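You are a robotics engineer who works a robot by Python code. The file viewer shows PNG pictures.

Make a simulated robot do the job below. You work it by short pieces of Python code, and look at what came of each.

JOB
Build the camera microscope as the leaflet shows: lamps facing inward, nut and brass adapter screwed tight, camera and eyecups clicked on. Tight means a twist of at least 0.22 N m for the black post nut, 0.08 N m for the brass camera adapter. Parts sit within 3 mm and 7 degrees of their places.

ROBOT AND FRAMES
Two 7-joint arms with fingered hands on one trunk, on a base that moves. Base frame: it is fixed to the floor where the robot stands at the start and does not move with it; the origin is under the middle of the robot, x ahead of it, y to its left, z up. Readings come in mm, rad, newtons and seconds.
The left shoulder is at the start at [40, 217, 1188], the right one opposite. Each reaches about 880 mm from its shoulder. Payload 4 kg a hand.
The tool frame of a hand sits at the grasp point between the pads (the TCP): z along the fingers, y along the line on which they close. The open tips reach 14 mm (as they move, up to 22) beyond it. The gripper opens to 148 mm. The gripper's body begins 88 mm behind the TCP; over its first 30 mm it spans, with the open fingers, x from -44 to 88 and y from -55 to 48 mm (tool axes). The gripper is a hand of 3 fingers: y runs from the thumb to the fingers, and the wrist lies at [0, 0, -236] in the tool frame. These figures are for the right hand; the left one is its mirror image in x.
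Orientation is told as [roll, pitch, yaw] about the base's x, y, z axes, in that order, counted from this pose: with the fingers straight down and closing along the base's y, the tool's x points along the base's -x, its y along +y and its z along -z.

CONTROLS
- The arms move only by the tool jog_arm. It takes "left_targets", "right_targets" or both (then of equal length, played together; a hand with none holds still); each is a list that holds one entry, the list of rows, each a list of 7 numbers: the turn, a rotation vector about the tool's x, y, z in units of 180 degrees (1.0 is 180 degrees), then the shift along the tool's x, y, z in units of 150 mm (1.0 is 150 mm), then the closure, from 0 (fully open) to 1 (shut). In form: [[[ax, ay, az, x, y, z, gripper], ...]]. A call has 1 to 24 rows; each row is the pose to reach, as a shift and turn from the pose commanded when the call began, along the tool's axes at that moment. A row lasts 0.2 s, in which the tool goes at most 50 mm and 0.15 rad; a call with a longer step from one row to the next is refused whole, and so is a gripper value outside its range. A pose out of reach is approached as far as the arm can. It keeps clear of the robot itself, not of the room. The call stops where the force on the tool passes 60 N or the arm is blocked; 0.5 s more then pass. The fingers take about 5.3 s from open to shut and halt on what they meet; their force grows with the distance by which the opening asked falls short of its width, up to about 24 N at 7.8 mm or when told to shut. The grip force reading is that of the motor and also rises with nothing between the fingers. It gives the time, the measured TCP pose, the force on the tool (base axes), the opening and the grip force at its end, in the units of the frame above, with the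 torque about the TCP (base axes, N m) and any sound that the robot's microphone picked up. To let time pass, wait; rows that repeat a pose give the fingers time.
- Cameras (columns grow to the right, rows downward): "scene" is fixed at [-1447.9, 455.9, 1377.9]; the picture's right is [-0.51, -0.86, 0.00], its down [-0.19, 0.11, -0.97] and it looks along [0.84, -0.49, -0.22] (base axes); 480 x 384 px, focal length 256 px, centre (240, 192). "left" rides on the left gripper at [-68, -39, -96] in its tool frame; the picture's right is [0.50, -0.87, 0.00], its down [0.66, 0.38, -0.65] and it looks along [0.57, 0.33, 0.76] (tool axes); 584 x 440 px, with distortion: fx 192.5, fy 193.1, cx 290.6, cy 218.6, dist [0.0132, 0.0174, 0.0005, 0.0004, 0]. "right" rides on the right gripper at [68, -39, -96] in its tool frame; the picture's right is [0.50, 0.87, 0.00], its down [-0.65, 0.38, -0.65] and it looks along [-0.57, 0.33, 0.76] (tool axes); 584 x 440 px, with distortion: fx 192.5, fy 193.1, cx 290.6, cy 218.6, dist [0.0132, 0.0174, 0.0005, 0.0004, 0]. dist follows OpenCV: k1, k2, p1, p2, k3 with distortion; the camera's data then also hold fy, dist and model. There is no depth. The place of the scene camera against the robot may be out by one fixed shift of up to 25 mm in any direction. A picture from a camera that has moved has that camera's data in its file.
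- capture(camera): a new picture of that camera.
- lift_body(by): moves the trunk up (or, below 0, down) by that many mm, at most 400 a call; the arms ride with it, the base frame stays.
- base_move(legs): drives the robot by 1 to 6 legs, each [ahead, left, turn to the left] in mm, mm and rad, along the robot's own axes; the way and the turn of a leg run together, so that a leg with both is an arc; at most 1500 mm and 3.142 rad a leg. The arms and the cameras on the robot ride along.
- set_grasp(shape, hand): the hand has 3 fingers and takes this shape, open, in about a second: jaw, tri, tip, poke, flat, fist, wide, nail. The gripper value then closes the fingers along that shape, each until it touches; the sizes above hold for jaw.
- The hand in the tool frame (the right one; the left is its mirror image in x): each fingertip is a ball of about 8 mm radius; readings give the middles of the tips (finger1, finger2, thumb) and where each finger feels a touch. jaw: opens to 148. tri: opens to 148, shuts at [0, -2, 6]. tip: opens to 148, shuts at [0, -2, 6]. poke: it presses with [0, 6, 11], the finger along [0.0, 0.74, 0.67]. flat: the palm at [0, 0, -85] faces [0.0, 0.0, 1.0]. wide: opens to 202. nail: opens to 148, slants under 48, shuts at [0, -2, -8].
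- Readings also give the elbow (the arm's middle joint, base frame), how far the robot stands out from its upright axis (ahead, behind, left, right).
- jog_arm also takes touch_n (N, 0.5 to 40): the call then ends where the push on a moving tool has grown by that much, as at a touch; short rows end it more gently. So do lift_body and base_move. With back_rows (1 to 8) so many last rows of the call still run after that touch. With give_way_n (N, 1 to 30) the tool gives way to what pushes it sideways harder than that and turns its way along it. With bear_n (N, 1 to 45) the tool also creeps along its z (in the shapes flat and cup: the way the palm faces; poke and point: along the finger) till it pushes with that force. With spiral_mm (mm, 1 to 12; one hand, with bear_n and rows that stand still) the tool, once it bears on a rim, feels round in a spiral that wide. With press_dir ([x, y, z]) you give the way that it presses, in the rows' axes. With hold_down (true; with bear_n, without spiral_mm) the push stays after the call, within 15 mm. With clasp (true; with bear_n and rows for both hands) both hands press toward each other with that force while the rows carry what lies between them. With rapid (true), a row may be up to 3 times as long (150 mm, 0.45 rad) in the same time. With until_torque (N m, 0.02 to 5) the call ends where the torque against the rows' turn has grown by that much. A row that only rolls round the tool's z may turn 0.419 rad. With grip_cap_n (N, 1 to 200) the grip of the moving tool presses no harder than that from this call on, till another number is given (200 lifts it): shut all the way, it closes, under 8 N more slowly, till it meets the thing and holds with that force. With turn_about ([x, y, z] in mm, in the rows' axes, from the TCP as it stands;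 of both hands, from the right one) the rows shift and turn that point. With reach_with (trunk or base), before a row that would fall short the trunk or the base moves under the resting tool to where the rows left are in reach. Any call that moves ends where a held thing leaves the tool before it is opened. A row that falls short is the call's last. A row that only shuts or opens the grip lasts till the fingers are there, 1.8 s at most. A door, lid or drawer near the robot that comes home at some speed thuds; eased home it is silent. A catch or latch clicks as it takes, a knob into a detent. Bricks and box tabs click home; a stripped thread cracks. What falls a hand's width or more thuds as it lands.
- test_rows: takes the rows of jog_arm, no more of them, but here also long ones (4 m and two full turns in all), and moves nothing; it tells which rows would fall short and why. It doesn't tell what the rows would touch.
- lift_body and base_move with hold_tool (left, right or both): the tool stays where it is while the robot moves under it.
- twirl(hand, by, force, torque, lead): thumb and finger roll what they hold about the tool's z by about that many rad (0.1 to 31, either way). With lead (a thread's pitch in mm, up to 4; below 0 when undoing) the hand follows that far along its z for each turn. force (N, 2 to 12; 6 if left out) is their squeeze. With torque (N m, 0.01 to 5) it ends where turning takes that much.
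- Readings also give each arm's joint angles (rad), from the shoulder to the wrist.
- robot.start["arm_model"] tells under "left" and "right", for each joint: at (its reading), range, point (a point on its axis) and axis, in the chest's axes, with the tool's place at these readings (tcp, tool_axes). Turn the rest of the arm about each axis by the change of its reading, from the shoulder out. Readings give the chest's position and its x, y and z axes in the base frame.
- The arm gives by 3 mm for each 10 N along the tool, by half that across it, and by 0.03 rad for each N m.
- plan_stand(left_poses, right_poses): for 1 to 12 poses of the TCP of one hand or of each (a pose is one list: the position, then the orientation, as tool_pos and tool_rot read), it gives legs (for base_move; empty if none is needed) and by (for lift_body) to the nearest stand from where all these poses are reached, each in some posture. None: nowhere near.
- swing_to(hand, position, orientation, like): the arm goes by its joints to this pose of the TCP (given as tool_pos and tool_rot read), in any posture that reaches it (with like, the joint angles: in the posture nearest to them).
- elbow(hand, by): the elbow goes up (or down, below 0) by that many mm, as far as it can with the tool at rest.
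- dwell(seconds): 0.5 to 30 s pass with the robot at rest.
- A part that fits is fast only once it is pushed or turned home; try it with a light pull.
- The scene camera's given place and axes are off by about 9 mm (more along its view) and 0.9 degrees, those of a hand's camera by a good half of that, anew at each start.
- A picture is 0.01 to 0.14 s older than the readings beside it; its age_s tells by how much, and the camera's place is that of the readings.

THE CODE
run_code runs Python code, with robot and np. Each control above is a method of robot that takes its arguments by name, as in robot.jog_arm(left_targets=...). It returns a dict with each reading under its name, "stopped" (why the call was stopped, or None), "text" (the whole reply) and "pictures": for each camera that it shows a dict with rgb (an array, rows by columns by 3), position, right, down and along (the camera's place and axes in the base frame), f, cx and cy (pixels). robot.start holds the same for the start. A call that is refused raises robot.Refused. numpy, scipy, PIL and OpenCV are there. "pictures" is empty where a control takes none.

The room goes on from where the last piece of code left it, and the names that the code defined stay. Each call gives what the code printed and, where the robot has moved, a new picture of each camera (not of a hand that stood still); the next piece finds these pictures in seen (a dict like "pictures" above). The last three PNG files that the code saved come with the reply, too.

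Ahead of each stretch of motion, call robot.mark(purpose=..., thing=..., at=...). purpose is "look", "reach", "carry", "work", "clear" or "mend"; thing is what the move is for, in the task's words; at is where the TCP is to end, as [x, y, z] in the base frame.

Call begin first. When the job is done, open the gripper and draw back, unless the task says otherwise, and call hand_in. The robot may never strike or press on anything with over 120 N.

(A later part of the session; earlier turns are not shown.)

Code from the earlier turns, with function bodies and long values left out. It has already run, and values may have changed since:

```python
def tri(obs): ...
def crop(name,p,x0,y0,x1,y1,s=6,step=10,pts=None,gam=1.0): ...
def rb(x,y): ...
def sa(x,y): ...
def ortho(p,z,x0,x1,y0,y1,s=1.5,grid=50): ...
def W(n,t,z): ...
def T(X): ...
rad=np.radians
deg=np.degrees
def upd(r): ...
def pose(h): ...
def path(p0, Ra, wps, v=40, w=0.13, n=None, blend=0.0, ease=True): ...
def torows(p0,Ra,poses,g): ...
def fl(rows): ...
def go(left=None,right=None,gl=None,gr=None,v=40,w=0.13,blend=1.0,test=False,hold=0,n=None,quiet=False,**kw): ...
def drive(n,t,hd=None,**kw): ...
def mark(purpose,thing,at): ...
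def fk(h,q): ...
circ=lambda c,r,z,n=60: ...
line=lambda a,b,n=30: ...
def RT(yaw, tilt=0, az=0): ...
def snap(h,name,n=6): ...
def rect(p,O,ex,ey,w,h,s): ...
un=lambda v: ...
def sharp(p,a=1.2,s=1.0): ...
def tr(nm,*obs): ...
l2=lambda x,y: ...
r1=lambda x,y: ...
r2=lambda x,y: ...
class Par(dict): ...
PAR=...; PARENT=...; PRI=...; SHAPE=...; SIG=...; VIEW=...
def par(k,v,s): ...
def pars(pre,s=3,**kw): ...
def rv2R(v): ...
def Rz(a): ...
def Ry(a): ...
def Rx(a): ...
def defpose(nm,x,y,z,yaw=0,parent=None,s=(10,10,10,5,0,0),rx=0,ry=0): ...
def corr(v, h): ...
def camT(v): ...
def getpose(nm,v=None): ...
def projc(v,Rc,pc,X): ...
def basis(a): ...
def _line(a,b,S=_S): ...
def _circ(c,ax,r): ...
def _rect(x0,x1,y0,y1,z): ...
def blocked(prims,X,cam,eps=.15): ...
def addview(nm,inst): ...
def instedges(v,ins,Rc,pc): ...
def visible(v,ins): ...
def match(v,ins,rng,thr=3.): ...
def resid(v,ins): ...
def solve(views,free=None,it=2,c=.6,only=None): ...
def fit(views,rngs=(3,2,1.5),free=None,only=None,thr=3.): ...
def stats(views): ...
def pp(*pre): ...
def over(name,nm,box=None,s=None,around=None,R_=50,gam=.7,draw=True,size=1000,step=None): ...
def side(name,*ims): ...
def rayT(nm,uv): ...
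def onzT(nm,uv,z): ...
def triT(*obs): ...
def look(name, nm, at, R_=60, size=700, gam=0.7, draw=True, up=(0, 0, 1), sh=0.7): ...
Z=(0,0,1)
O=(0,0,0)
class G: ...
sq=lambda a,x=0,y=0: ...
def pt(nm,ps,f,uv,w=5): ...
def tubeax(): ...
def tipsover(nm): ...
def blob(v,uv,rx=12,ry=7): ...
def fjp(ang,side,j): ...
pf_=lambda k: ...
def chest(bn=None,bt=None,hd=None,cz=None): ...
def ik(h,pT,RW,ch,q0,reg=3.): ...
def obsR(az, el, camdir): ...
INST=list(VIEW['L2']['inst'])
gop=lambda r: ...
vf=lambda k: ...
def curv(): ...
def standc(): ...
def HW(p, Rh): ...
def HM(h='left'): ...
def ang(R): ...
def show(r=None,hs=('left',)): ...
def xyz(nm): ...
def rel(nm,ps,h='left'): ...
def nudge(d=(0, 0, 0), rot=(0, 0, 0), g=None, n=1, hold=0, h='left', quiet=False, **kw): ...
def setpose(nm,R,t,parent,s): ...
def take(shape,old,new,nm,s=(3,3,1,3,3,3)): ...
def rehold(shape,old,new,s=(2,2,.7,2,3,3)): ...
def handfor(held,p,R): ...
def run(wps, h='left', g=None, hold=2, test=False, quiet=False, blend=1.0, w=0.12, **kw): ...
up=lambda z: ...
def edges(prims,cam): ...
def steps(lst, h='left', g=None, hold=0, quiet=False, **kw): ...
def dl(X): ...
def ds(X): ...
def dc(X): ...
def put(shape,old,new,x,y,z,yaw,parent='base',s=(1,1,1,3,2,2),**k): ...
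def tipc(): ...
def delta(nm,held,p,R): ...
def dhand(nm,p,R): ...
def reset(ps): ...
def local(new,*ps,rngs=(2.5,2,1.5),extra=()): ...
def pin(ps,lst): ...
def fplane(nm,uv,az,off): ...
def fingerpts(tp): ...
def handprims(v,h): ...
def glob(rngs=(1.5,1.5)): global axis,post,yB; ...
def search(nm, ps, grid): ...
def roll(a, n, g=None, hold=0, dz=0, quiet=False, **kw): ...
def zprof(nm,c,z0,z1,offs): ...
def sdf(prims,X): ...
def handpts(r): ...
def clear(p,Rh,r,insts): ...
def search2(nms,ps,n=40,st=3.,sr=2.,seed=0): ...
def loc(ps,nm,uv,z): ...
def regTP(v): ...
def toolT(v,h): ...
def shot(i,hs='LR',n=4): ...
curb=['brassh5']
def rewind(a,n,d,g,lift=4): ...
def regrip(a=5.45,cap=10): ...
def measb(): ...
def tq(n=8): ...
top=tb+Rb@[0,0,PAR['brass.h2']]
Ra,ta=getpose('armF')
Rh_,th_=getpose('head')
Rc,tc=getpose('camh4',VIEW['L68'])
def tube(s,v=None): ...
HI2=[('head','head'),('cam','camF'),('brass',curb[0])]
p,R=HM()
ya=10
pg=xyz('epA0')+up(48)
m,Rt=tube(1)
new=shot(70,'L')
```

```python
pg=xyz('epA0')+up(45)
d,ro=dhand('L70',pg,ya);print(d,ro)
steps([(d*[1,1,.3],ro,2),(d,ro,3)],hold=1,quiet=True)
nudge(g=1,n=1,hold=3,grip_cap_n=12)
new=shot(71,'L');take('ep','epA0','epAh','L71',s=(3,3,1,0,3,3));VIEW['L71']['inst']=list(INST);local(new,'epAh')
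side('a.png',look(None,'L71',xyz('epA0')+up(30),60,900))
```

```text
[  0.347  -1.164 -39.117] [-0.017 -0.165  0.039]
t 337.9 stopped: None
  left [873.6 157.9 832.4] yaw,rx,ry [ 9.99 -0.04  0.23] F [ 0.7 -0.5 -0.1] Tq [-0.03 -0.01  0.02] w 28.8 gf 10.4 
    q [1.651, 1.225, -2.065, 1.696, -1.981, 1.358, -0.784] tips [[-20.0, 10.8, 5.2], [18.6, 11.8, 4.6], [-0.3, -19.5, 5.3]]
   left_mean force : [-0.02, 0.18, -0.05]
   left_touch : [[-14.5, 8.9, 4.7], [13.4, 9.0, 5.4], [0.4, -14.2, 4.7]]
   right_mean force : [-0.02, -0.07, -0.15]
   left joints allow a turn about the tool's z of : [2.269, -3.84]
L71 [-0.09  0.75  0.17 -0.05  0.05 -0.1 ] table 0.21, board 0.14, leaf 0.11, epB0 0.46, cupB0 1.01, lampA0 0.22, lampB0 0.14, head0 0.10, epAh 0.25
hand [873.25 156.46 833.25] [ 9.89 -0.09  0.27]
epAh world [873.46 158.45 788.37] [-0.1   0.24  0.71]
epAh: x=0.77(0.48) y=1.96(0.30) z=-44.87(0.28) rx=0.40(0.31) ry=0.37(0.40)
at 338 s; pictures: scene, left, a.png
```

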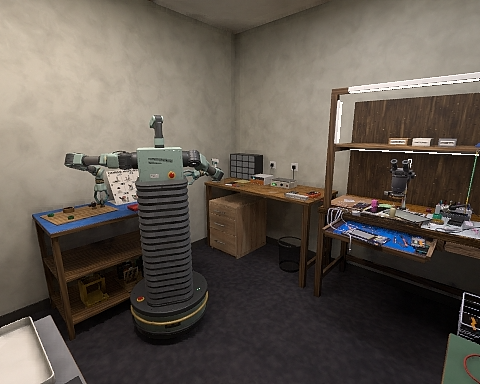

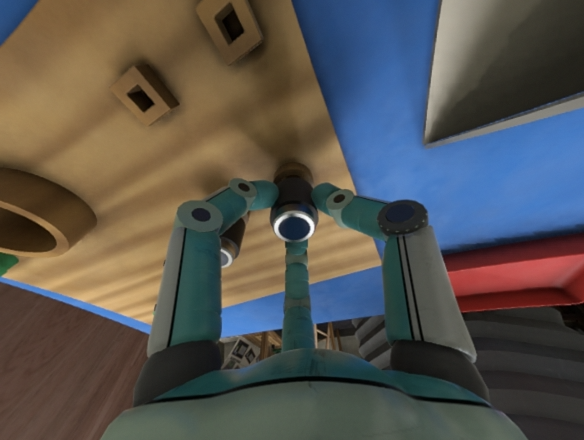

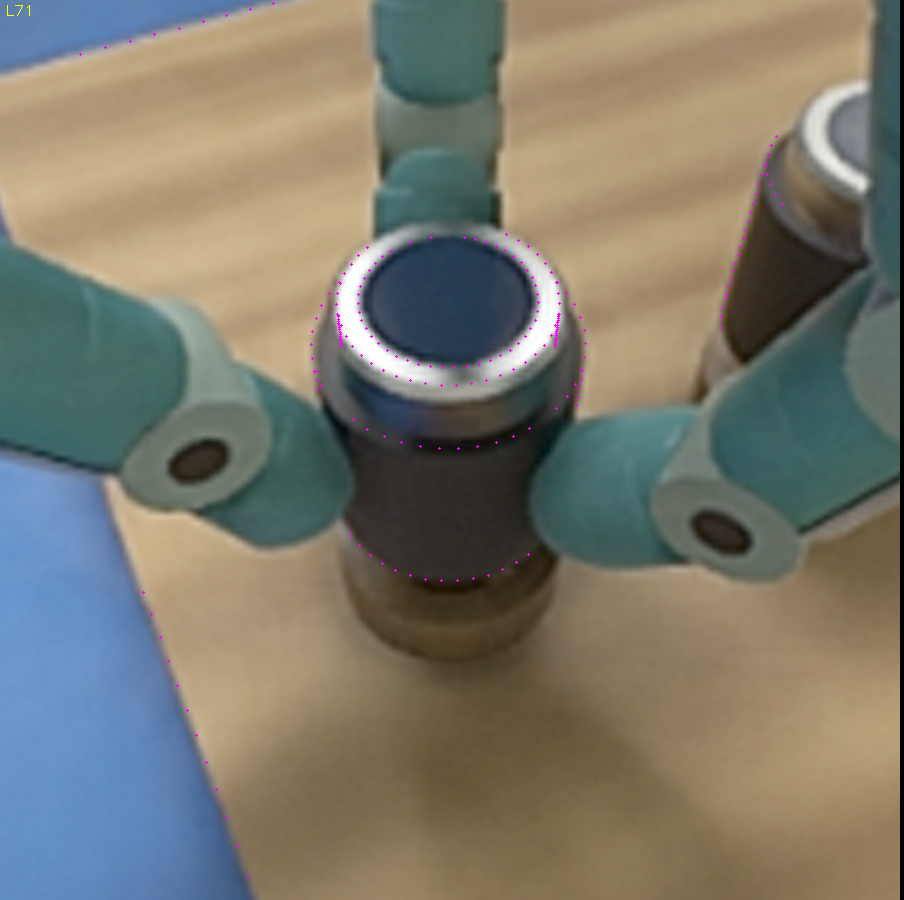

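```python
for k,v_,s_ in (('ep.rb',11.4,1.),('ep.zb',0.,2.)): PAR[k]=PRI[k]=v_;SIG[k]=s_
SHAPE['epb']=lambda:SHAPE['ep']()+[('cyl',O,Z,PAR['ep.rb'],PAR['ep.zb'],PAR['ep.z0'])]
def aim(held,Rt,y):
    # round part: same axis as Rt, spun so that the hand has yaw y in Rt
    return Rt@Rz(rad(y+PAR[held+':yaw']))
m,Rt=tube(1);Re=aim('epAh',Rt,ya);ax=Rt[:,2]
ph,Rh=handfor('epAh',m+14*ax,Re);p,R=HM();print(m,ph)
w=[(p+up(18),R,8),(p+up(55),R,20),((770,40,990),Ry(rad(-12))@Rz(rad(ya)),42),(ph+30*ax+[15,70,0],Rh,45),(ph+26*ax+[0,6,0],Rh,32),(ph,Rh,12)]
if run(w,test=True):
    mark('carry','eyepiece',HW(*handfor('epAh',m-22*ax,Re))[0])
    run(w)
    rehold('ep','epAh','epAh2',s=(2,2,.7,0,3,3));INST[INST.index(('ep','epAh2'))]=('epb','epAh2');new=shot(72,'LR');local(new,'epAh2','head',extra=('ep.rb','ep.zb'))
    side('a.png',look(None,'R72',m+20*ax,60,800),look(None,'L72',m+20*ax,60,800))
```

```text
[ 670.005 -202.792 1002.672] [ 639.996 -202.549 1053.36 ]
22 rows: every row is in reach
t 343.1 stopped: None
  left [ 640.2 -203.9 1052.7] yaw,rx,ry [  6.49  -2.39 -30.49] F [ 0.4 -0.2 -1.2] Tq [-0.02  0.01 -0.02] w 28.8 gf 12.3 
    q [2.033, 0.143, -1.758, 2.197, -2.264, 1.995, 0.417] tips [[-20.0, 10.8, 5.2], [18.6, 11.8, 4.6], [-0.3, -19.5, 5.3]]
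   left_mean force : [-0.09, -0.03, -0.44]
   left_touch : [[-15.7, 8.1, 4.9], [12.7, 9.1, 5.1], [0.3, -14.2, 4.7]]
   right_mean force : [0.43, 0.03, -0.04]
   left joints allow a turn about the tool's z of : [3.665, -2.967]
L72 [-0.68  0.94  0.24  0.03 -0.04  0.04] table 0.14, board 0.35, leaf 0.06, base 0.29, nutB 0.47, epB0 0.22, camF 0.18, cupA0 0.31, cupB0 0.33, brassS61 0.44, armF 0.23, lampA 0.35, lampB 0.32, lampA0 0.20, lampB0 0.14, head0 0.16, epAh2 0.26, head 0.21
R72 [ 1.94 -1.47  0.31 -0.05 -0.04 -0.07] table 0.30, board 0.18, leaf 0.15, base 0.15, nutB 0.36, epB0 0.47, camF 0.20, cupA0 0.30, cupB0 0.31, brassS61 0.17, blue 0.32, armF 0.23, lampA 0.23, lampB 0.31, head0 0.34, epAh2 0.28, head 0.38
hand [ 639.36 -203.4  1053.39] [  6.52  -2.34 -30.53]
epAh2 world [ 662.28 -203.32 1014.95] [ -3.38  -1.96 -29.74]
epAh2: x=0.43(0.14) y=1.78(0.14) z=-44.71(0.16) rx=0.46(0.17) ry=0.74(0.16)
head world [ 701.19 -236.61  874.29] [-3.55 -0.19  0.34]
head: x=-0.34(0.17) y=2.51(0.16) z=74.68(0.10) yaw=-2.74(0.07) rx=-0.19(0.05) ry=0.34(0.06)
ep.rb =11.21(0.12)
ep.zb =0.61(0.27)
at 343 s; pictures: scene, left, a.png
```

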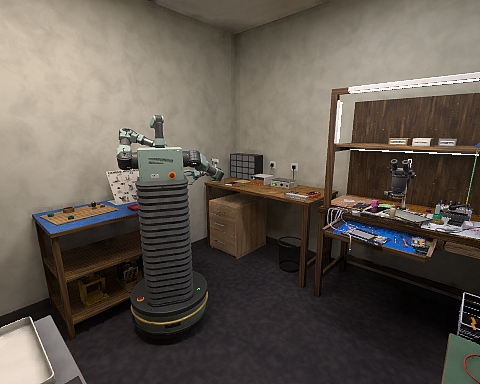

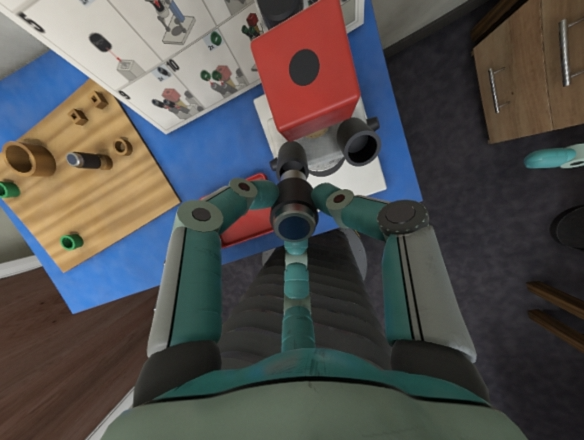

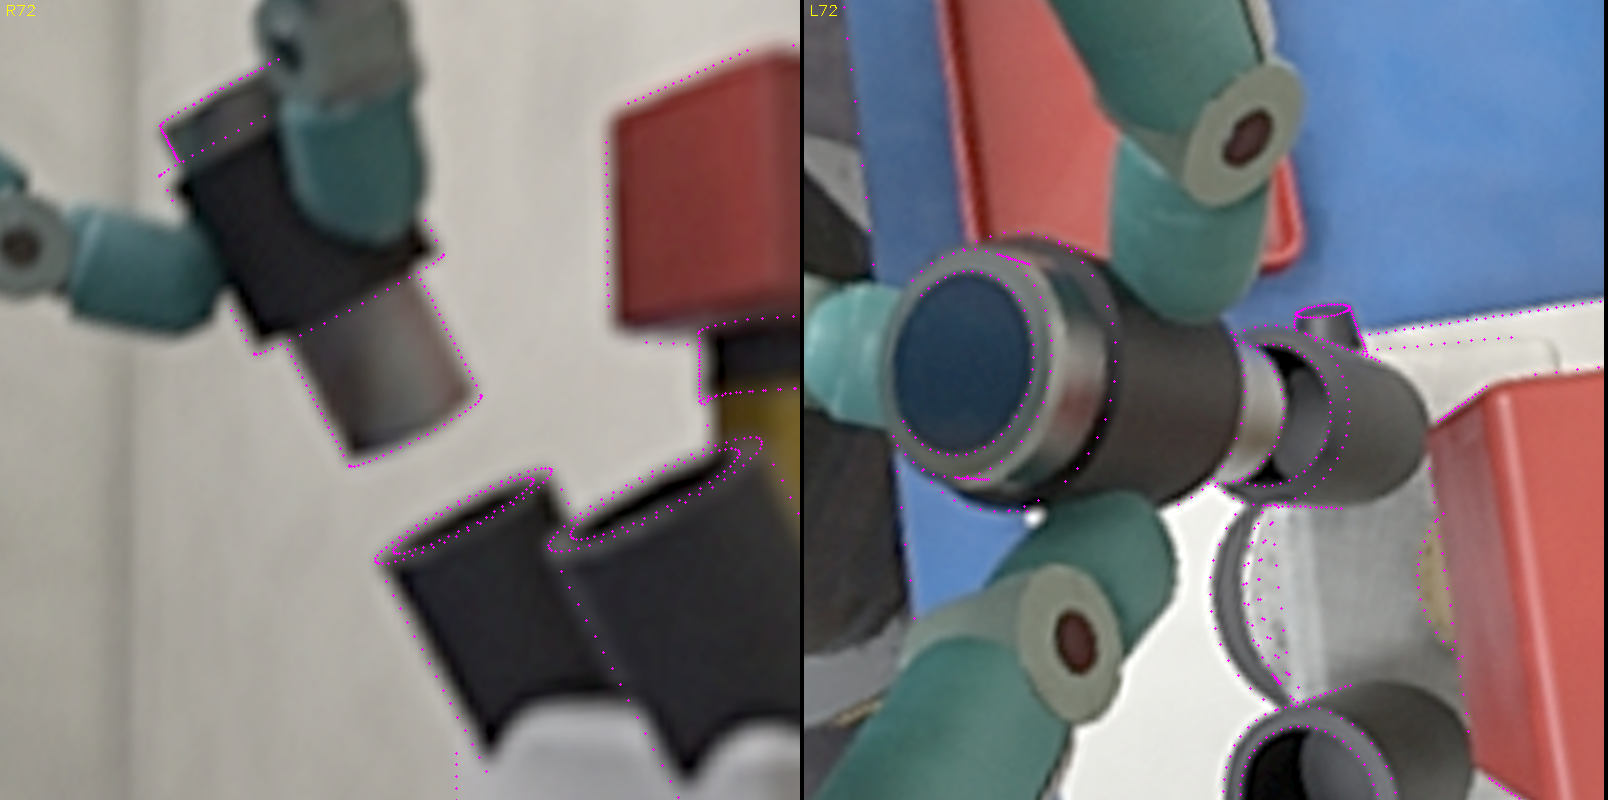

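```python
def intube(s,held,nm):
    m,Rt=tube(s);R,t=getpose(held,VIEW[nm]);print('in tube frame',(Rt.T@(t-m)).round(2),'axis deg',deg((Rt.T@R)[:2,2]).round(2))
m,Rt=tube(1);Re=aim('epAh2',Rt,ya);ax=Rt[:,2];intube(1,'epAh2','L72')
d,ro=delta('L72','epAh2',m+2.5*ax,Re);print(d,ro)
steps([(d,ro,2)],hold=2,quiet=True)
new=shot(73,'LR');local(new,'epAh2','head');intube(1,'epAh2','L73')
side('a.png',look(None,'R73',m+20*ax,60,800),look(None,'L73',m+20*ax,60,800))
```

```text
in tube frame [-0.72 -0.64 14.28] axis deg [-0.13 -0.07]
[ 6.571  0.259 -9.827] [-0.012  0.129 -0.109]
L73 [-0.92  2.05 -1.22 -0.03  0.   -0.09] table 0.14, board 0.36, leaf 0.08, base 0.20, nutB 0.40, epB0 0.20, camF 0.18, cupA0 0.36, cupB0 0.51, brassS61 0.32, armF 0.19, lampA 0.38, lampB 0.36, lampA0 0.16, lampB0 0.14, head0 0.15, epAh2 0.28, head 0.20
R73 [ 1.95 -1.44  0.35 -0.06 -0.02 -0.07] table 0.31, board 0.19, leaf 0.15, base 0.16, nutB 0.38, epB0 0.47, camF 0.22, cupA0 0.29, cupB0 0.32, brassS61 0.15, blue 0.32, armF 0.23, lampA 0.22, lampB 0.30, head0 0.31, epAh2 0.40, head 0.41
hand [ 646.15 -202.95 1042.63] [  6.42  -2.46 -30.48]
epAh2 world [ 668.96 -202.83 1004.2 ] [ -3.47  -1.98 -29.63]
epAh2: x=0.38(0.13) y=1.91(0.14) z=-44.65(0.15) rx=0.56(0.17) ry=0.80(0.15)
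head world [ 701.14 -236.53  874.37] [-3.52 -0.13  0.35]
head: x=-0.38(0.16) y=2.59(0.16) z=74.76(0.10) yaw=-2.70(0.08) rx=-0.14(0.05) ry=0.35(0.06)
in tube frame [-0.3   0.35  1.52] axis deg [-0.03  0.01]
at 344 s; pictures: scene, left, a.png
```

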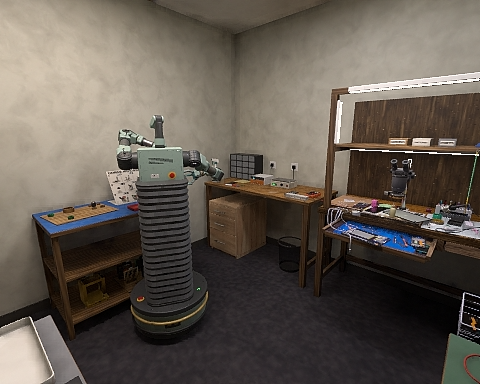

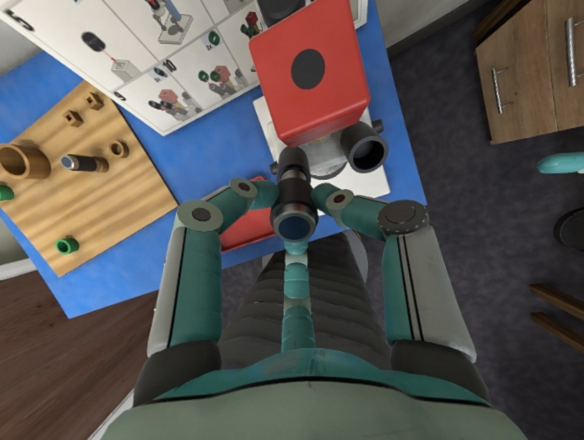

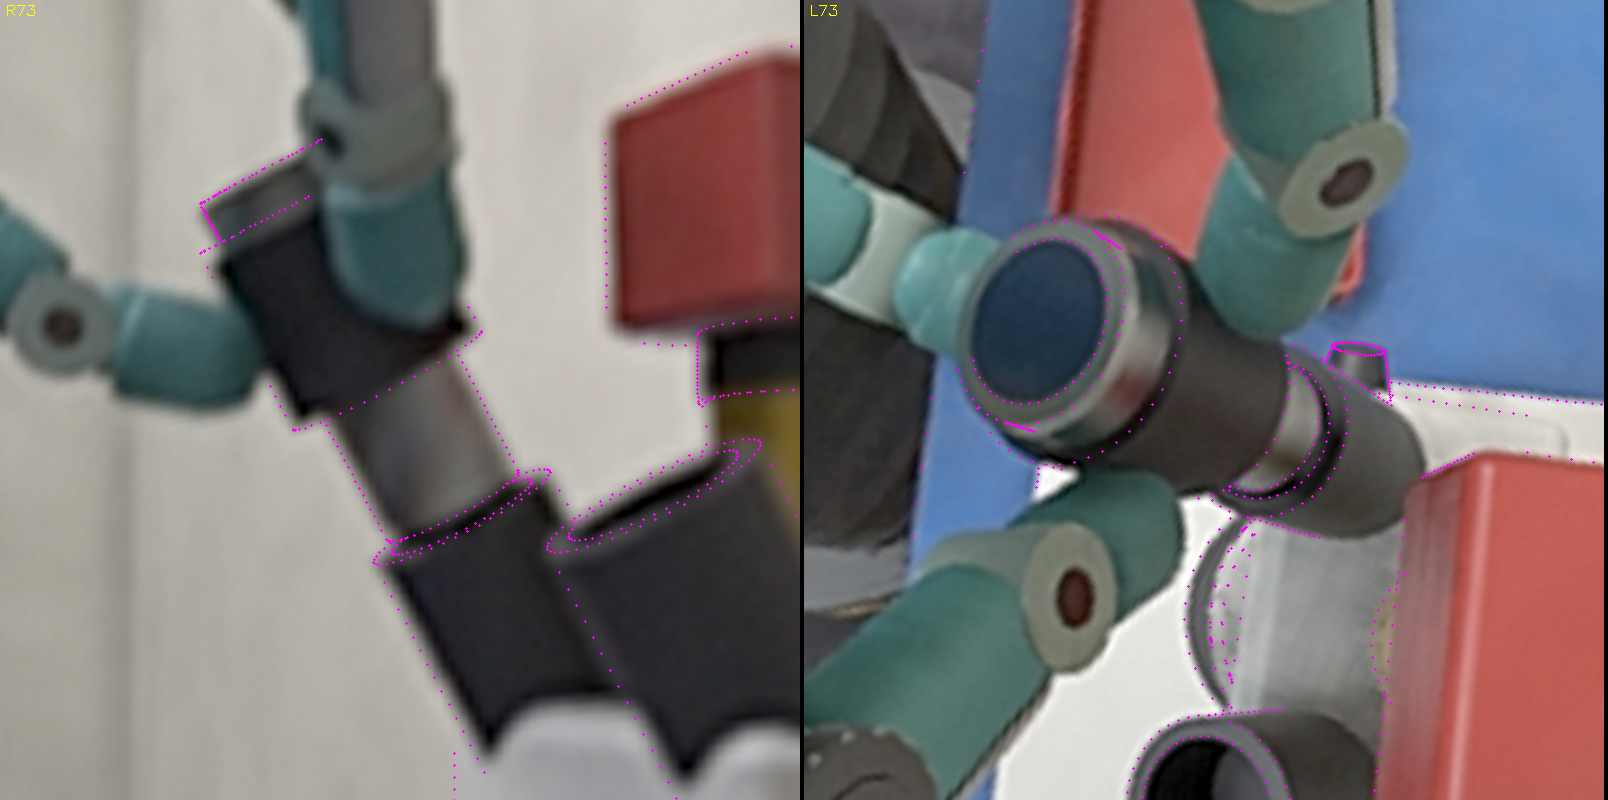

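```python
m,Rt=tube(1);Re=aim('epAh2',Rt,ya);ax=Rt[:,2]
d,ro=delta('L73','epAh2',m+0.5*ax,Re);print(d,ro)
r=steps([(d,ro,1),(d-4*ax,ro,2),(d-20*ax,ro,4),(d-23.5*ax,ro,2)],hold=2,touch_n=4)
rehold('epb','epAh2','epAh3',s=(1,1,.7,0,2,2));new=shot(74,'LR');local(new,'epAh3','head');intube(1,'epAh3','L74')
side('a.png',look(None,'R74',m+10*ax,60,800),look(None,'L74',m+10*ax,60,800))
```

```text
[ 0.766 -0.416 -0.728] [0.018 0.029 0.002]
t 346.4 stopped: None
  left [ 658.4 -203.7 1021. ] yaw,rx,ry [  6.49  -2.39 -30.49] F [-0.7 -0.1  1. ] Tq [-0.01  0.03 -0.01] w 28.2 gf 11.8 
    q [1.974, 0.164, -1.833, 2.189, -2.339, 1.948, 0.428] tips [[-20.0, 12.0, 5.0], [18.6, 11.8, 4.6], [0.2, -18.6, 4.5]]
   left_mean force : [-0.53, -0.51, 0.89]
   left_touch : [[-15.1, 9.6, 4.5], [13.0, 8.6, 4.6], [0.2, -14.1, 5.0]]
   right_mean force : [-0.46, -0.1, 0.01]
   left joints allow a turn about the tool's z of : [3.84, -2.967]
L74 [-0.92 -0.04  0.31  0.02  0.01  0.03] table 0.15, board 0.34, leaf 0.06, base 0.18, nutB 0.47, epB0 0.23, camF 0.16, cupA0 0.33, brassS61 0.77, armF 0.51, lampA 0.46, lampB 0.47, lampA0 0.17, lampB0 0.16, head0 0.16, epAh3 0.36, head 0.19
R74 [ 2.03 -1.37  0.37 -0.06 -0.03 -0.06] table 0.39, board 0.20, leaf 0.16, base 0.16, nutB 0.36, epB0 0.48, camF 0.23, cupA0 0.31, cupB0 0.32, brassS61 0.17, blue 0.26, armF 0.24, lampA 0.22, lampB 0.33, head0 0.31, epAh3 0.47, head 0.36
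hand [ 658.13 -204.34 1021.85] [  6.51  -2.35 -30.48]
epAh3 world [ 681.22 -204.1   983.35] [ -3.49  -2.41 -30.15]
epAh3: x=0.59(0.41) y=1.93(0.37) z=-44.85(0.20) rx=-0.01(0.37) ry=0.34(0.39)
head world [ 701.15 -236.25  874.16] [-3.63 -0.    0.29]
head: x=-0.38(0.14) y=2.87(0.14) z=74.55(0.09) yaw=-2.82(0.07) rx=-0.01(0.05) ry=0.29(0.05)
in tube frame [  0.2   -0.17 -22.58] axis deg [-0.52  0.46]
at 346 s; pictures: scene, left, a.png
```

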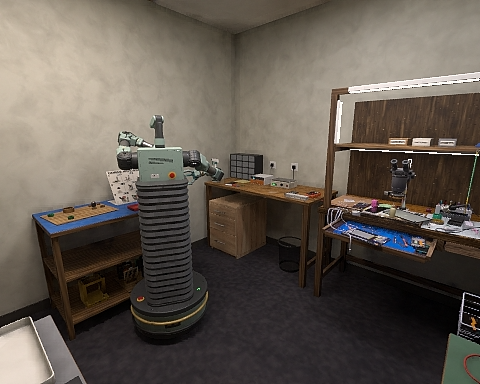

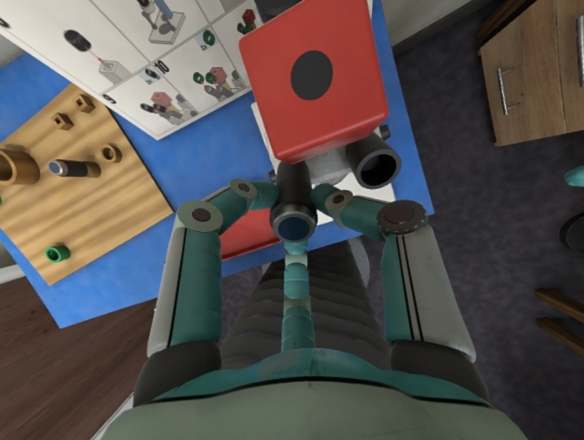

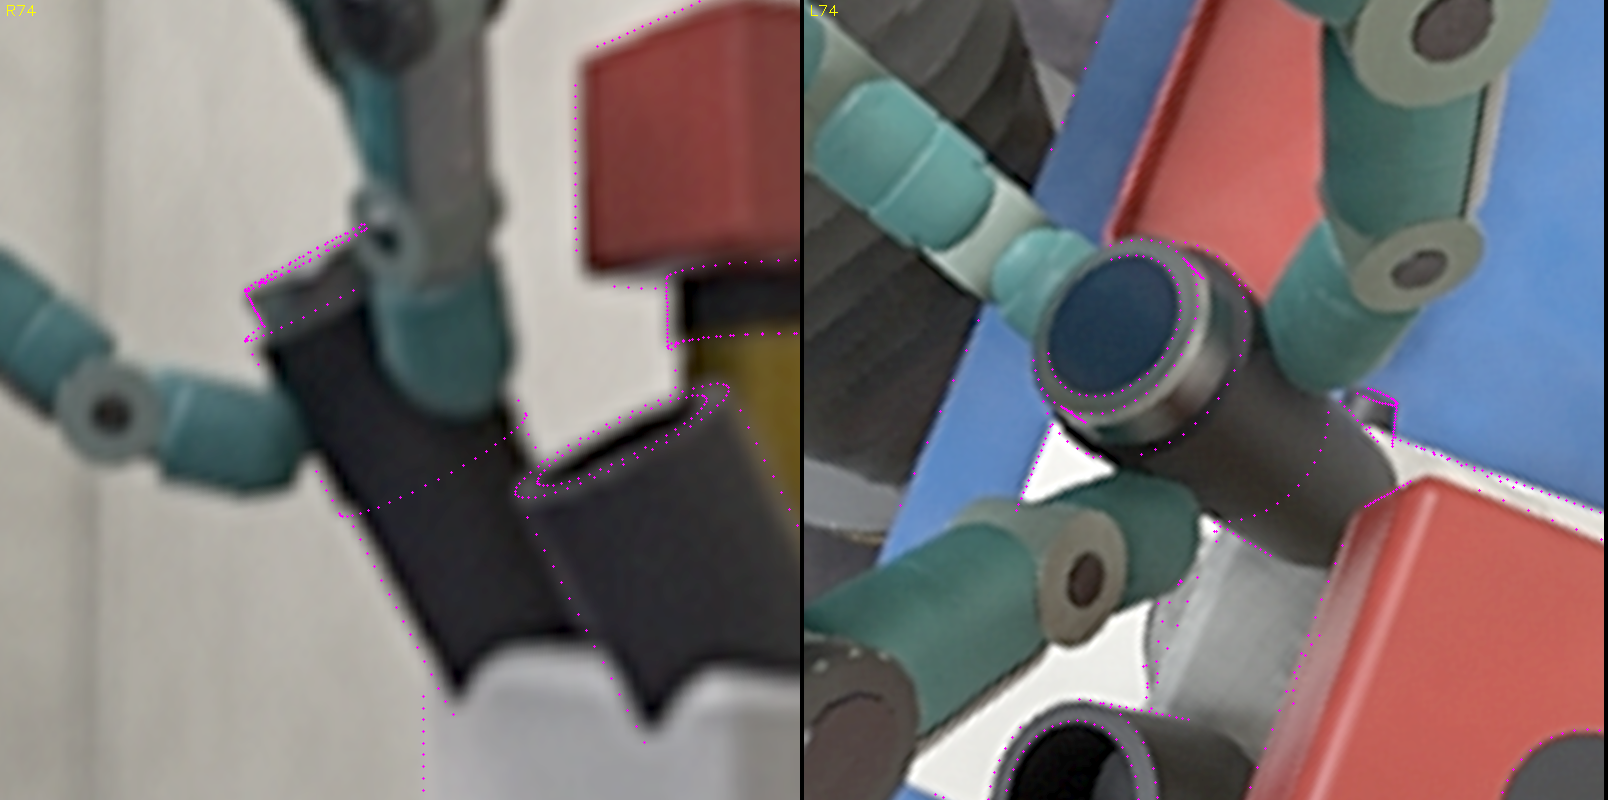

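```python
def fix(shape,old,new,nm,parent='head',s=(1,1,1,0,2,2),shape2=None):
    Rp,tp=getpose(parent);R,t=getpose(old,VIEW[nm]);setpose(new,Rp.T@R,Rp.T@(t-tp),parent,s);INST[INST.index((shape,old))]=(shape2 or shape,new)
p,R=HM();yb=50
mark('clear','eyepiece',HW(p+48*ax,R)[0])
nudge(g=gop(31),hold=1,quiet=True)
fix('epb','epAh3','epL','L74',shape2='ep')
new=shot(75,'LR');local(new,'epL','head');intube(1,'epL','L75');show()
pg=xyz('epB0')+up(45)
w=[(p+52*ax+[10,60,5],Ry(rad(-25))@Rz(rad(15)),35,gop(36)),((770,70,1000),Ry(rad(-10))@Rz(rad(35)),45),(pg+[-10,-12,80],yb,45),(pg+up(38),yb,18)]
m2,Rt2=tube(-1)
if run([(p+48*ax,R,16)]+w+[(pg,yb,18),(pg+up(80),yb,45),(m2+Rt2@[0,0,110],Rt2@Rz(rad(yb)),45),(m2+Rt2@[0,0,23],Rt2@Rz(rad(yb)),15)],test=True):
    run([(p+48*ax,R,16)],hold=0,quiet=True)
    mark('reach','eyepiece',HW(pg,yb)[0])
    run(w)
    new=shot(76,'LR');local(new,'epB0')
    side('a.png',look(None,'L76',xyz('epB0')+up(30),70,800),look(None,'R76',m+10*ax,90,800))
```

```text
L75 [-0.95  0.03  0.29  0.03  0.01  0.03] table 0.14, board 0.32, leaf 0.05, base 0.15, nutB 0.46, epB0 0.20, camF 0.18, cupA0 0.29, brassS61 1.00, armF 0.34, lampA 0.39, lampB 0.36, lampA0 0.17, lampB0 0.16, head0 0.13, epL 0.32, head 0.21
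R75 [ 1.84 -1.37  0.35 -0.05 -0.05 -0.07] table 0.29, board 0.18, leaf 0.15, base 0.16, nutB 0.36, epB0 0.46, camF 0.17, cupA0 0.30, cupB0 0.30, brassS61 0.16, blue 0.31, armF 0.23, lampA 0.22, lampB 0.28, head0 0.35, epL 0.42, head 0.36
hand [ 658.3  -204.64 1021.43] [  6.51  -2.35 -30.48]
epL world [ 681.11 -203.79  983.19] [ -3.54  -1.98 -30.38]
epL: x=-22.55(0.27) y=31.12(0.20) z=108.89(0.22) rx=0.01(0.25) ry=-30.77(0.30)
head world [ 701.   -236.33  874.19] [-3.68 -0.02  0.33]
head: x=-0.53(0.15) y=2.79(0.14) z=74.58(0.09) yaw=-2.86(0.07) rx=-0.02(0.05) ry=0.33(0.05)
in tube frame [  0.04   0.17 -22.71] axis deg [-0.77 -0.01]
t 347.8 stopped: None
  left [ 658.6 -204.1 1020.6] yaw,rx,ry [  6.49  -2.39 -30.49] F [ 0.5 -0.4  0.4] Tq [-0.03  0.01 -0.02] w 45.8 gf 0.0 
    q [1.972, 0.162, -1.833, 2.187, -2.34, 1.948, 0.429] tips [[-27.3, 15.2, 6.7], [27.3, 16.5, 5.4], [-0.3, -29.2, 5.2]]
   right hand out of reach, approached as far as the arm can : row 10 (row 10: joint 5, 7 at its end (1 is at the shoulder); short by 3.0 mm and 0.017 rad)
   left joints allow a turn about the tool's z of : [3.84, -2.967]
   right joints allow a turn about the tool's z of : [1.571, -4.363]
   left_mean force : [-0.6, -0.13, 0.47]
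   left_touch : [[-15.1, 9.6, 4.5], [13.0, 8.6, 4.6], [0.2, -14.1, 5.0]]
   right_mean force : [0.02, 0.12, 0.1]
   stopped in row 9 (left hand) : the force on the tool changed by as much as was asked; the commanded pose now lies on the row's line, as far along as the tool got
   stopped in row 5 (left hand) : the torque grew by the amount asked; the commanded pose is now the measured one
   fingers rolled : 12.008
   strokes : 7
   stopped in row 15 (left hand) : the torque grew by the amount asked; the commanded pose is now the measured one
   stopped in row 13 (left hand) : the torque grew by the amount asked; the commanded pose is now the measured one
   heard : snap
43 rows: every row is in reach
t 353.9 stopped: None
  left [865.9 222.3 869.9] yaw,rx,ry [49.92  0.05  0.33] F [ 1.3 -0.2  0.3] Tq [-0.03  0.02  0.03] w 56.1 gf 0.0 
    q [1.665, 1.408, -1.937, 1.733, -2.053, 1.543, -0.3] tips [[-31.0, 18.2, 6.0], [31.0, 18.3, 6.1], [0.2, -36.1, 5.5]]
   left_mean force : [0.06, 0.42, -0.05]
   right_mean force : [0.01, 0.13, -0.14]
   left joints allow a turn about the tool's z of : [2.618, -3.316]
L76 [-0.24  0.71  0.87 -0.03 -0.04 -0.03] table 0.35, board 0.14, leaf 0.19, base 0.15, cupA0 0.32, blue 0.18, armF 0.20, head 0.68, lampA 0.75, lampB 0.33, lampA0 0.19, lampB0 0.35, head0 0.23, epB0 0.24
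R76 [-0.18 -2.23  0.1   0.01  0.06 -0.03] table 0.32, board 0.18, leaf 0.14, base 0.17, nutB 0.38, epL 0.39, camF 0.16, cupA0 0.28, cupB0 0.34, brassS61 0.20, blue 0.27, armF 0.26, head 0.41, lampA 0.18, lampB 0.35, head0 0.40, epB0 0.51
hand [865.85 221.85 870.57] [49.89  0.02  0.29]
epB0 world [865.8  222.95 787.67] [0. 0. 0.]
epB0: x=865.80(0.09) y=222.95(0.07)
at 354 s; pictures: scene, left, a.png
```

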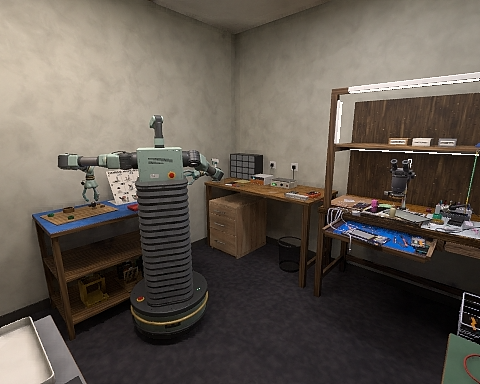

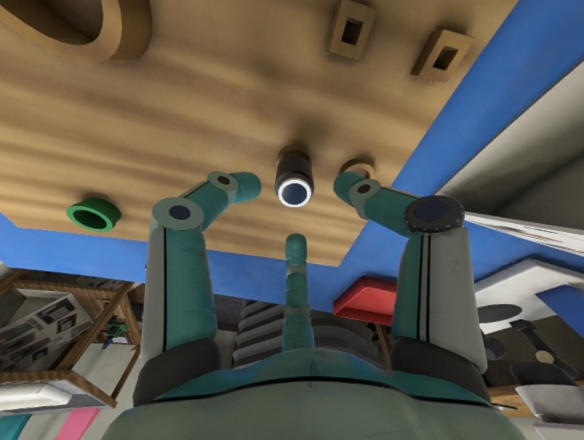

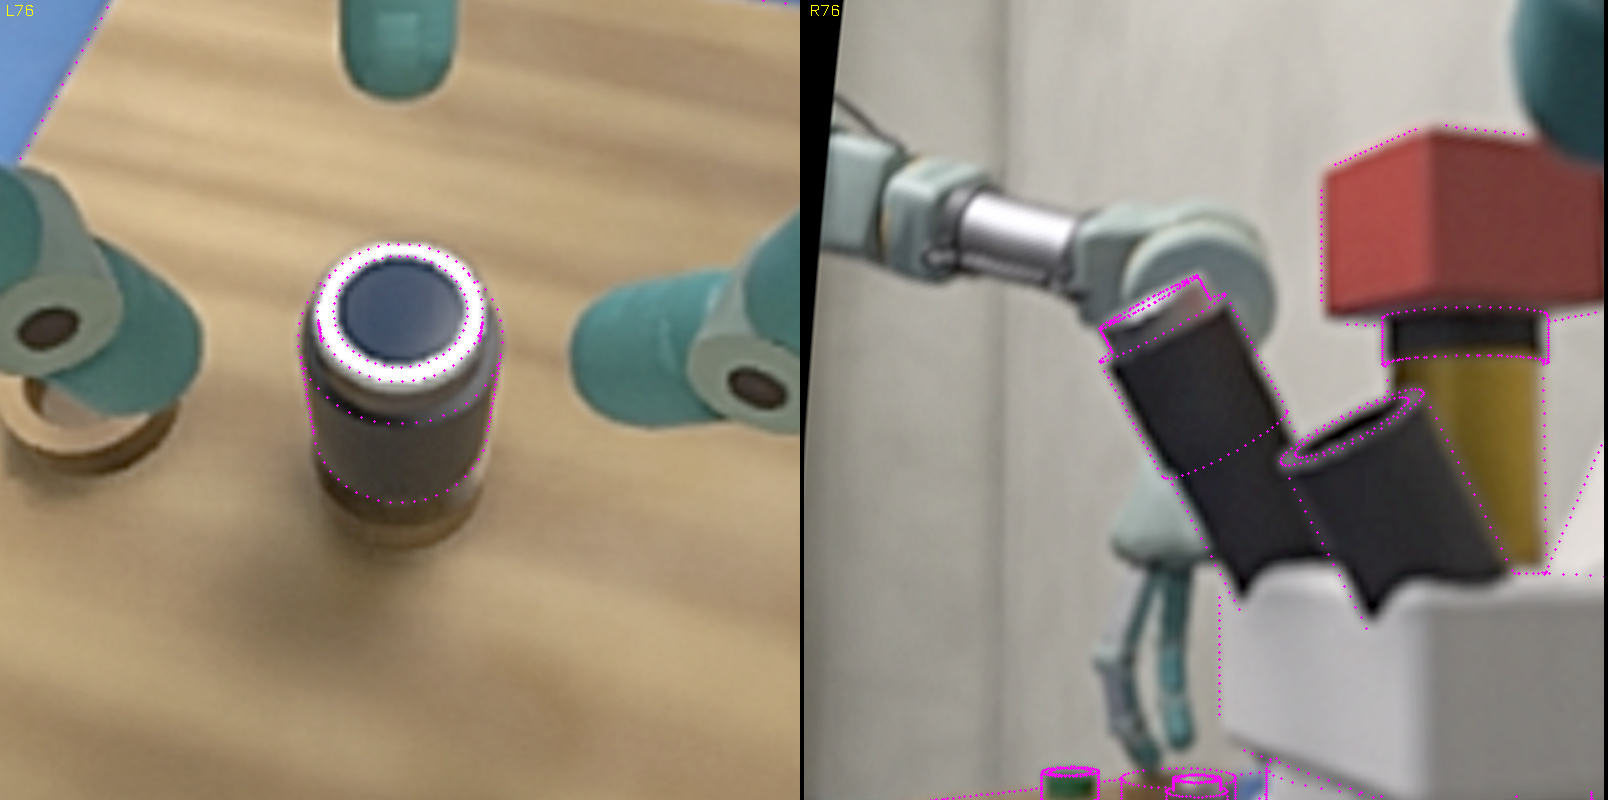

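```python
m2,Rt2=tube(-1)
for y in range(10,95,10):
    print(y,[clear(m2+Rt2@[0,0,24],Rt2@Rz(rad(y)),r_,[('cam','camF'),('ep','epL')])[:3] for r_ in (22,29)])
```

```text
10 [[1.8, 34.0, 31.1], [-1.7, 34.7, 35.6]]
20 [[5.7, 38.1, 28.0], [2.8, 39.7, 31.8]]
30 [[10.3, 41.8, 24.5], [8.1, 44.4, 27.8]]
40 [[5.2, 45.3, 21.0], [1.9, 48.8, 23.5]]
50 [[1.5, 45.4, 17.3], [-2.7, 52.3, 18.9]]
60 [[0.1, 44.9, 13.5], [-4.1, 51.7, 14.2]]
70 [[1.2, 44.0, 9.8], [-2.9, 50.7, 9.2]]
80 [[4.7, 42.7, 4.2], [1.3, 49.2, 4.1]]
90 [[9.7, 41.0, -1.9], [7.6, 47.3, -3.3]]
at 354 s; pictures: none, as the robot has not moved
```

```python
pg=xyz('epB0')+up(48)+Rz(rad(yb))@[0,-1,0]
d,ro=dhand('L76',pg,yb);print(d,ro)
steps([(d*[1,1,.3],ro,2),(d,ro,3)],hold=1,quiet=True)
nudge(g=1,n=1,hold=3,grip_cap_n=12)
new=shot(77,'L');take('ep','epB0','epBh','L77',s=(3,3,1,0,3,3));VIEW['L77']['inst']=list(INST);local(new,'epBh')
side('a.png',look(None,'L77',xyz('epB0')+up(30),60,900))
for y in (26,28,30,32,34): print(y,[clear(m2+Rt2@[0,0,25.5],Rt2@Rz(rad(y)),r_,[('cam','camF'),('ep','epL')])[:3] for r_ in (22,28)])
```

```text
[  0.713   0.461 -34.898] [-0.023 -0.291  0.109]
t 357.7 stopped: None
  left [866.1 223.6 834.6] yaw,rx,ry [49.92  0.05  0.33] F [-1.   0.8  0.3] Tq [ 0.    0.   -0.01] w 29.5 gf 12.3 
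    q [1.634, 1.377, -2.021, 1.696, -2.005, 1.398, -0.25] tips [[-19.0, 10.7, 5.0], [17.8, 9.9, 5.2], [0.2, -21.4, 5.2]]
   left_mean force : [-0.07, -0.11, 0.2]
   left_touch : [[-14.2, 8.0, 4.6], [13.1, 7.1, 6.2], [0.1, -16.6, 5.2]]
   right_mean force : [-0.17, -0.14, -0.06]
   left joints allow a turn about the tool's z of : [2.793, -3.316]
L77 [-0.08  0.01  0.53 -0.01  0.06 -0.07] table 0.09, board 0.15, leaf 0.33, base 0.18, cupA0 0.35, blue 0.29, armF 0.24, head 0.43, lampA 0.95, lampB 0.31, lampA0 0.26, lampB0 0.15, head0 0.23, epBh 0.57
hand [866.2  223.07 836.13] [49.86  0.04  0.39]
epBh world [868.64 222.33 787.16] [-0.07 -0.3  -3.05]
epBh: x=1.19(0.40) y=-2.62(0.46) z=-48.95(0.30) rx=-2.85(0.46) ry=-1.96(0.36)
26 [[9.1, 40.3, 26.2], [7.1, 42.2, 29.1]]
28 [[10.1, 41.1, 25.5], [8.1, 43.1, 28.3]]
30 [[10.7, 41.8, 24.8], [9.0, 44.0, 27.5]]
32 [[9.6, 42.5, 24.1], [7.7, 44.9, 26.7]]
34 [[8.5, 43.2, 23.4], [6.4, 45.7, 25.8]]
at 358 s; pictures: scene, left, a.png
```

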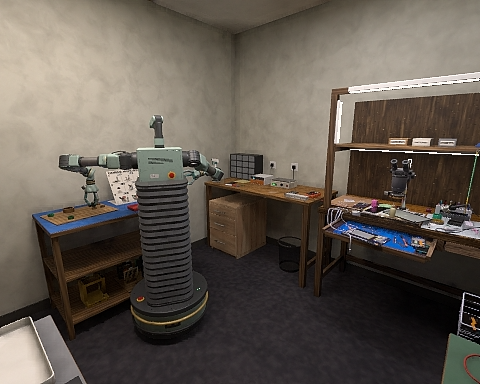

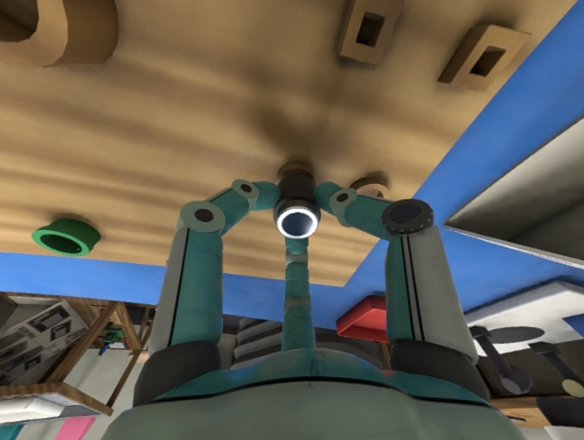

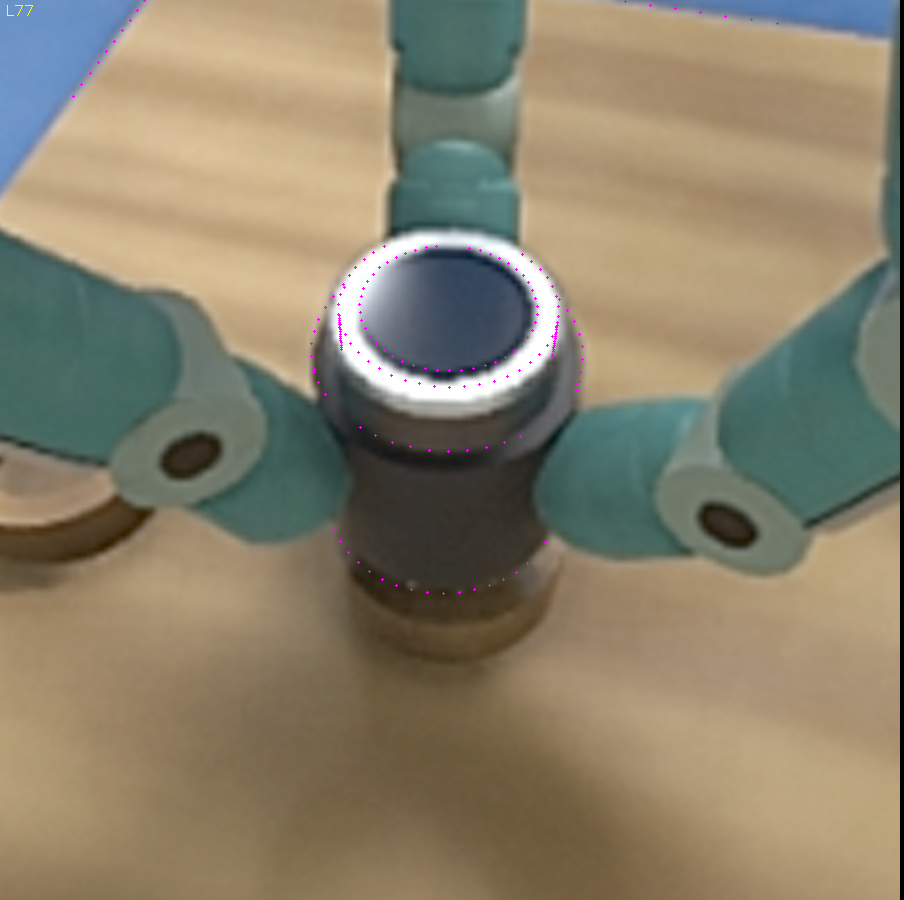

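```python
defpose('epBh',0.7,-0.5,-48.3,-49.9,'left',(2,2,1,0,3,3))
yb=30
m,Rt=tube(-1);Re=aim('epBh',Rt,yb);ax=Rt[:,2]
ph,Rh=handfor('epBh',m+14*ax,Re);p,R=HM();print(m,ph)
w=[(p+up(18),R,8),(p+up(55),R,20),((760,60,1010),Ry(rad(-12))@Rz(rad(42)),42),(ph+50*ax+[15,125,0],Rh,45),(ph+52*ax+[0,20,0],Rh,35),(ph+36*ax,Rh,20),(ph,Rh,12)]
if run(w,test=True):
    mark('carry','eyepiece',HW(*handfor('epBh',m-22*ax,Re))[0])
    run(w)
    rehold('ep','epBh','epBh2',s=(2,2,.7,0,3,3));INST[INST.index(('ep','epBh2'))]=('epb','epBh2');new=shot(78,'LR');local(new,'epBh2','head');intube(-1,'epBh2','L78')
    side('a.png',look(None,'R78',m+20*ax,60,800),look(None,'L78',m+20*ax,60,800))
```

```text
[ 665.88  -265.002 1002.941] [ 634.363 -262.856 1056.645]
26 rows: every row is in reach
t 364.5 stopped: None
  left [ 633.6 -264.2 1056.8] yaw,rx,ry [ 26.24  -1.96 -30.14] F [-1.2  0.7 -0.5] Tq [0.04 0.02 0.  ] w 29.1 gf 11.7 
    q [2.005, 0.016, -1.742, 1.965, -2.267, 2.009, 0.651] tips [[-18.2, 10.4, 5.3], [18.1, 10.1, 4.8], [-0.2, -22.6, 5.2]]
   left_mean force : [0.38, 0.09, -0.58]
   left_touch : [[-14.4, 6.7, 4.3], [12.6, 7.3, 6.6], [-1.0, -17.5, 4.9]]
   right_mean force : [0.04, -0.22, -0.15]
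   left joints allow a turn about the tool's z of : [3.84, -2.793]
L78 [-0.41  1.85 -0.28 -0.06  0.12  0.03] table 0.23, board 0.45, leaf 0.19, base 0.17, nutB 0.26, epL 0.39, camF 0.27, brassS61 0.30, blue 0.45, armF 0.35, lampA 0.17, epBh2 0.29, head 0.29
R78 [ 0.72 -1.16  0.17  0.02  0.05 -0.01] table 0.31, board 0.19, leaf 0.15, base 0.16, nutB 0.36, epL 0.44, camF 0.19, cupA0 0.29, cupB0 0.31, brassS61 0.14, blue 0.34, armF 0.22, lampA 0.23, lampB 0.30, head0 0.33, epBh2 0.42, head 0.36
hand [ 632.84 -264.46 1057.11] [ 26.29  -2.   -30.02]
epBh2 world [ 656.63 -265.82 1015.54] [-23.25  -0.52 -28.9 ]
epBh2: x=-0.07(0.13) y=0.31(0.13) z=-47.91(0.13) rx=1.78(0.15) ry=0.38(0.14)
head world [ 701.06 -236.44  874.28] [-3.62 -0.23  0.45]
head: x=-0.47(0.19) y=2.68(0.18) z=74.67(0.10) yaw=-2.80(0.07) rx=-0.23(0.06) ry=0.45(0.07)
in tube frame [-2.2  -1.79 15.42] axis deg [ 0.69 -1.47]
at 365 s; pictures: scene, left, a.png
```

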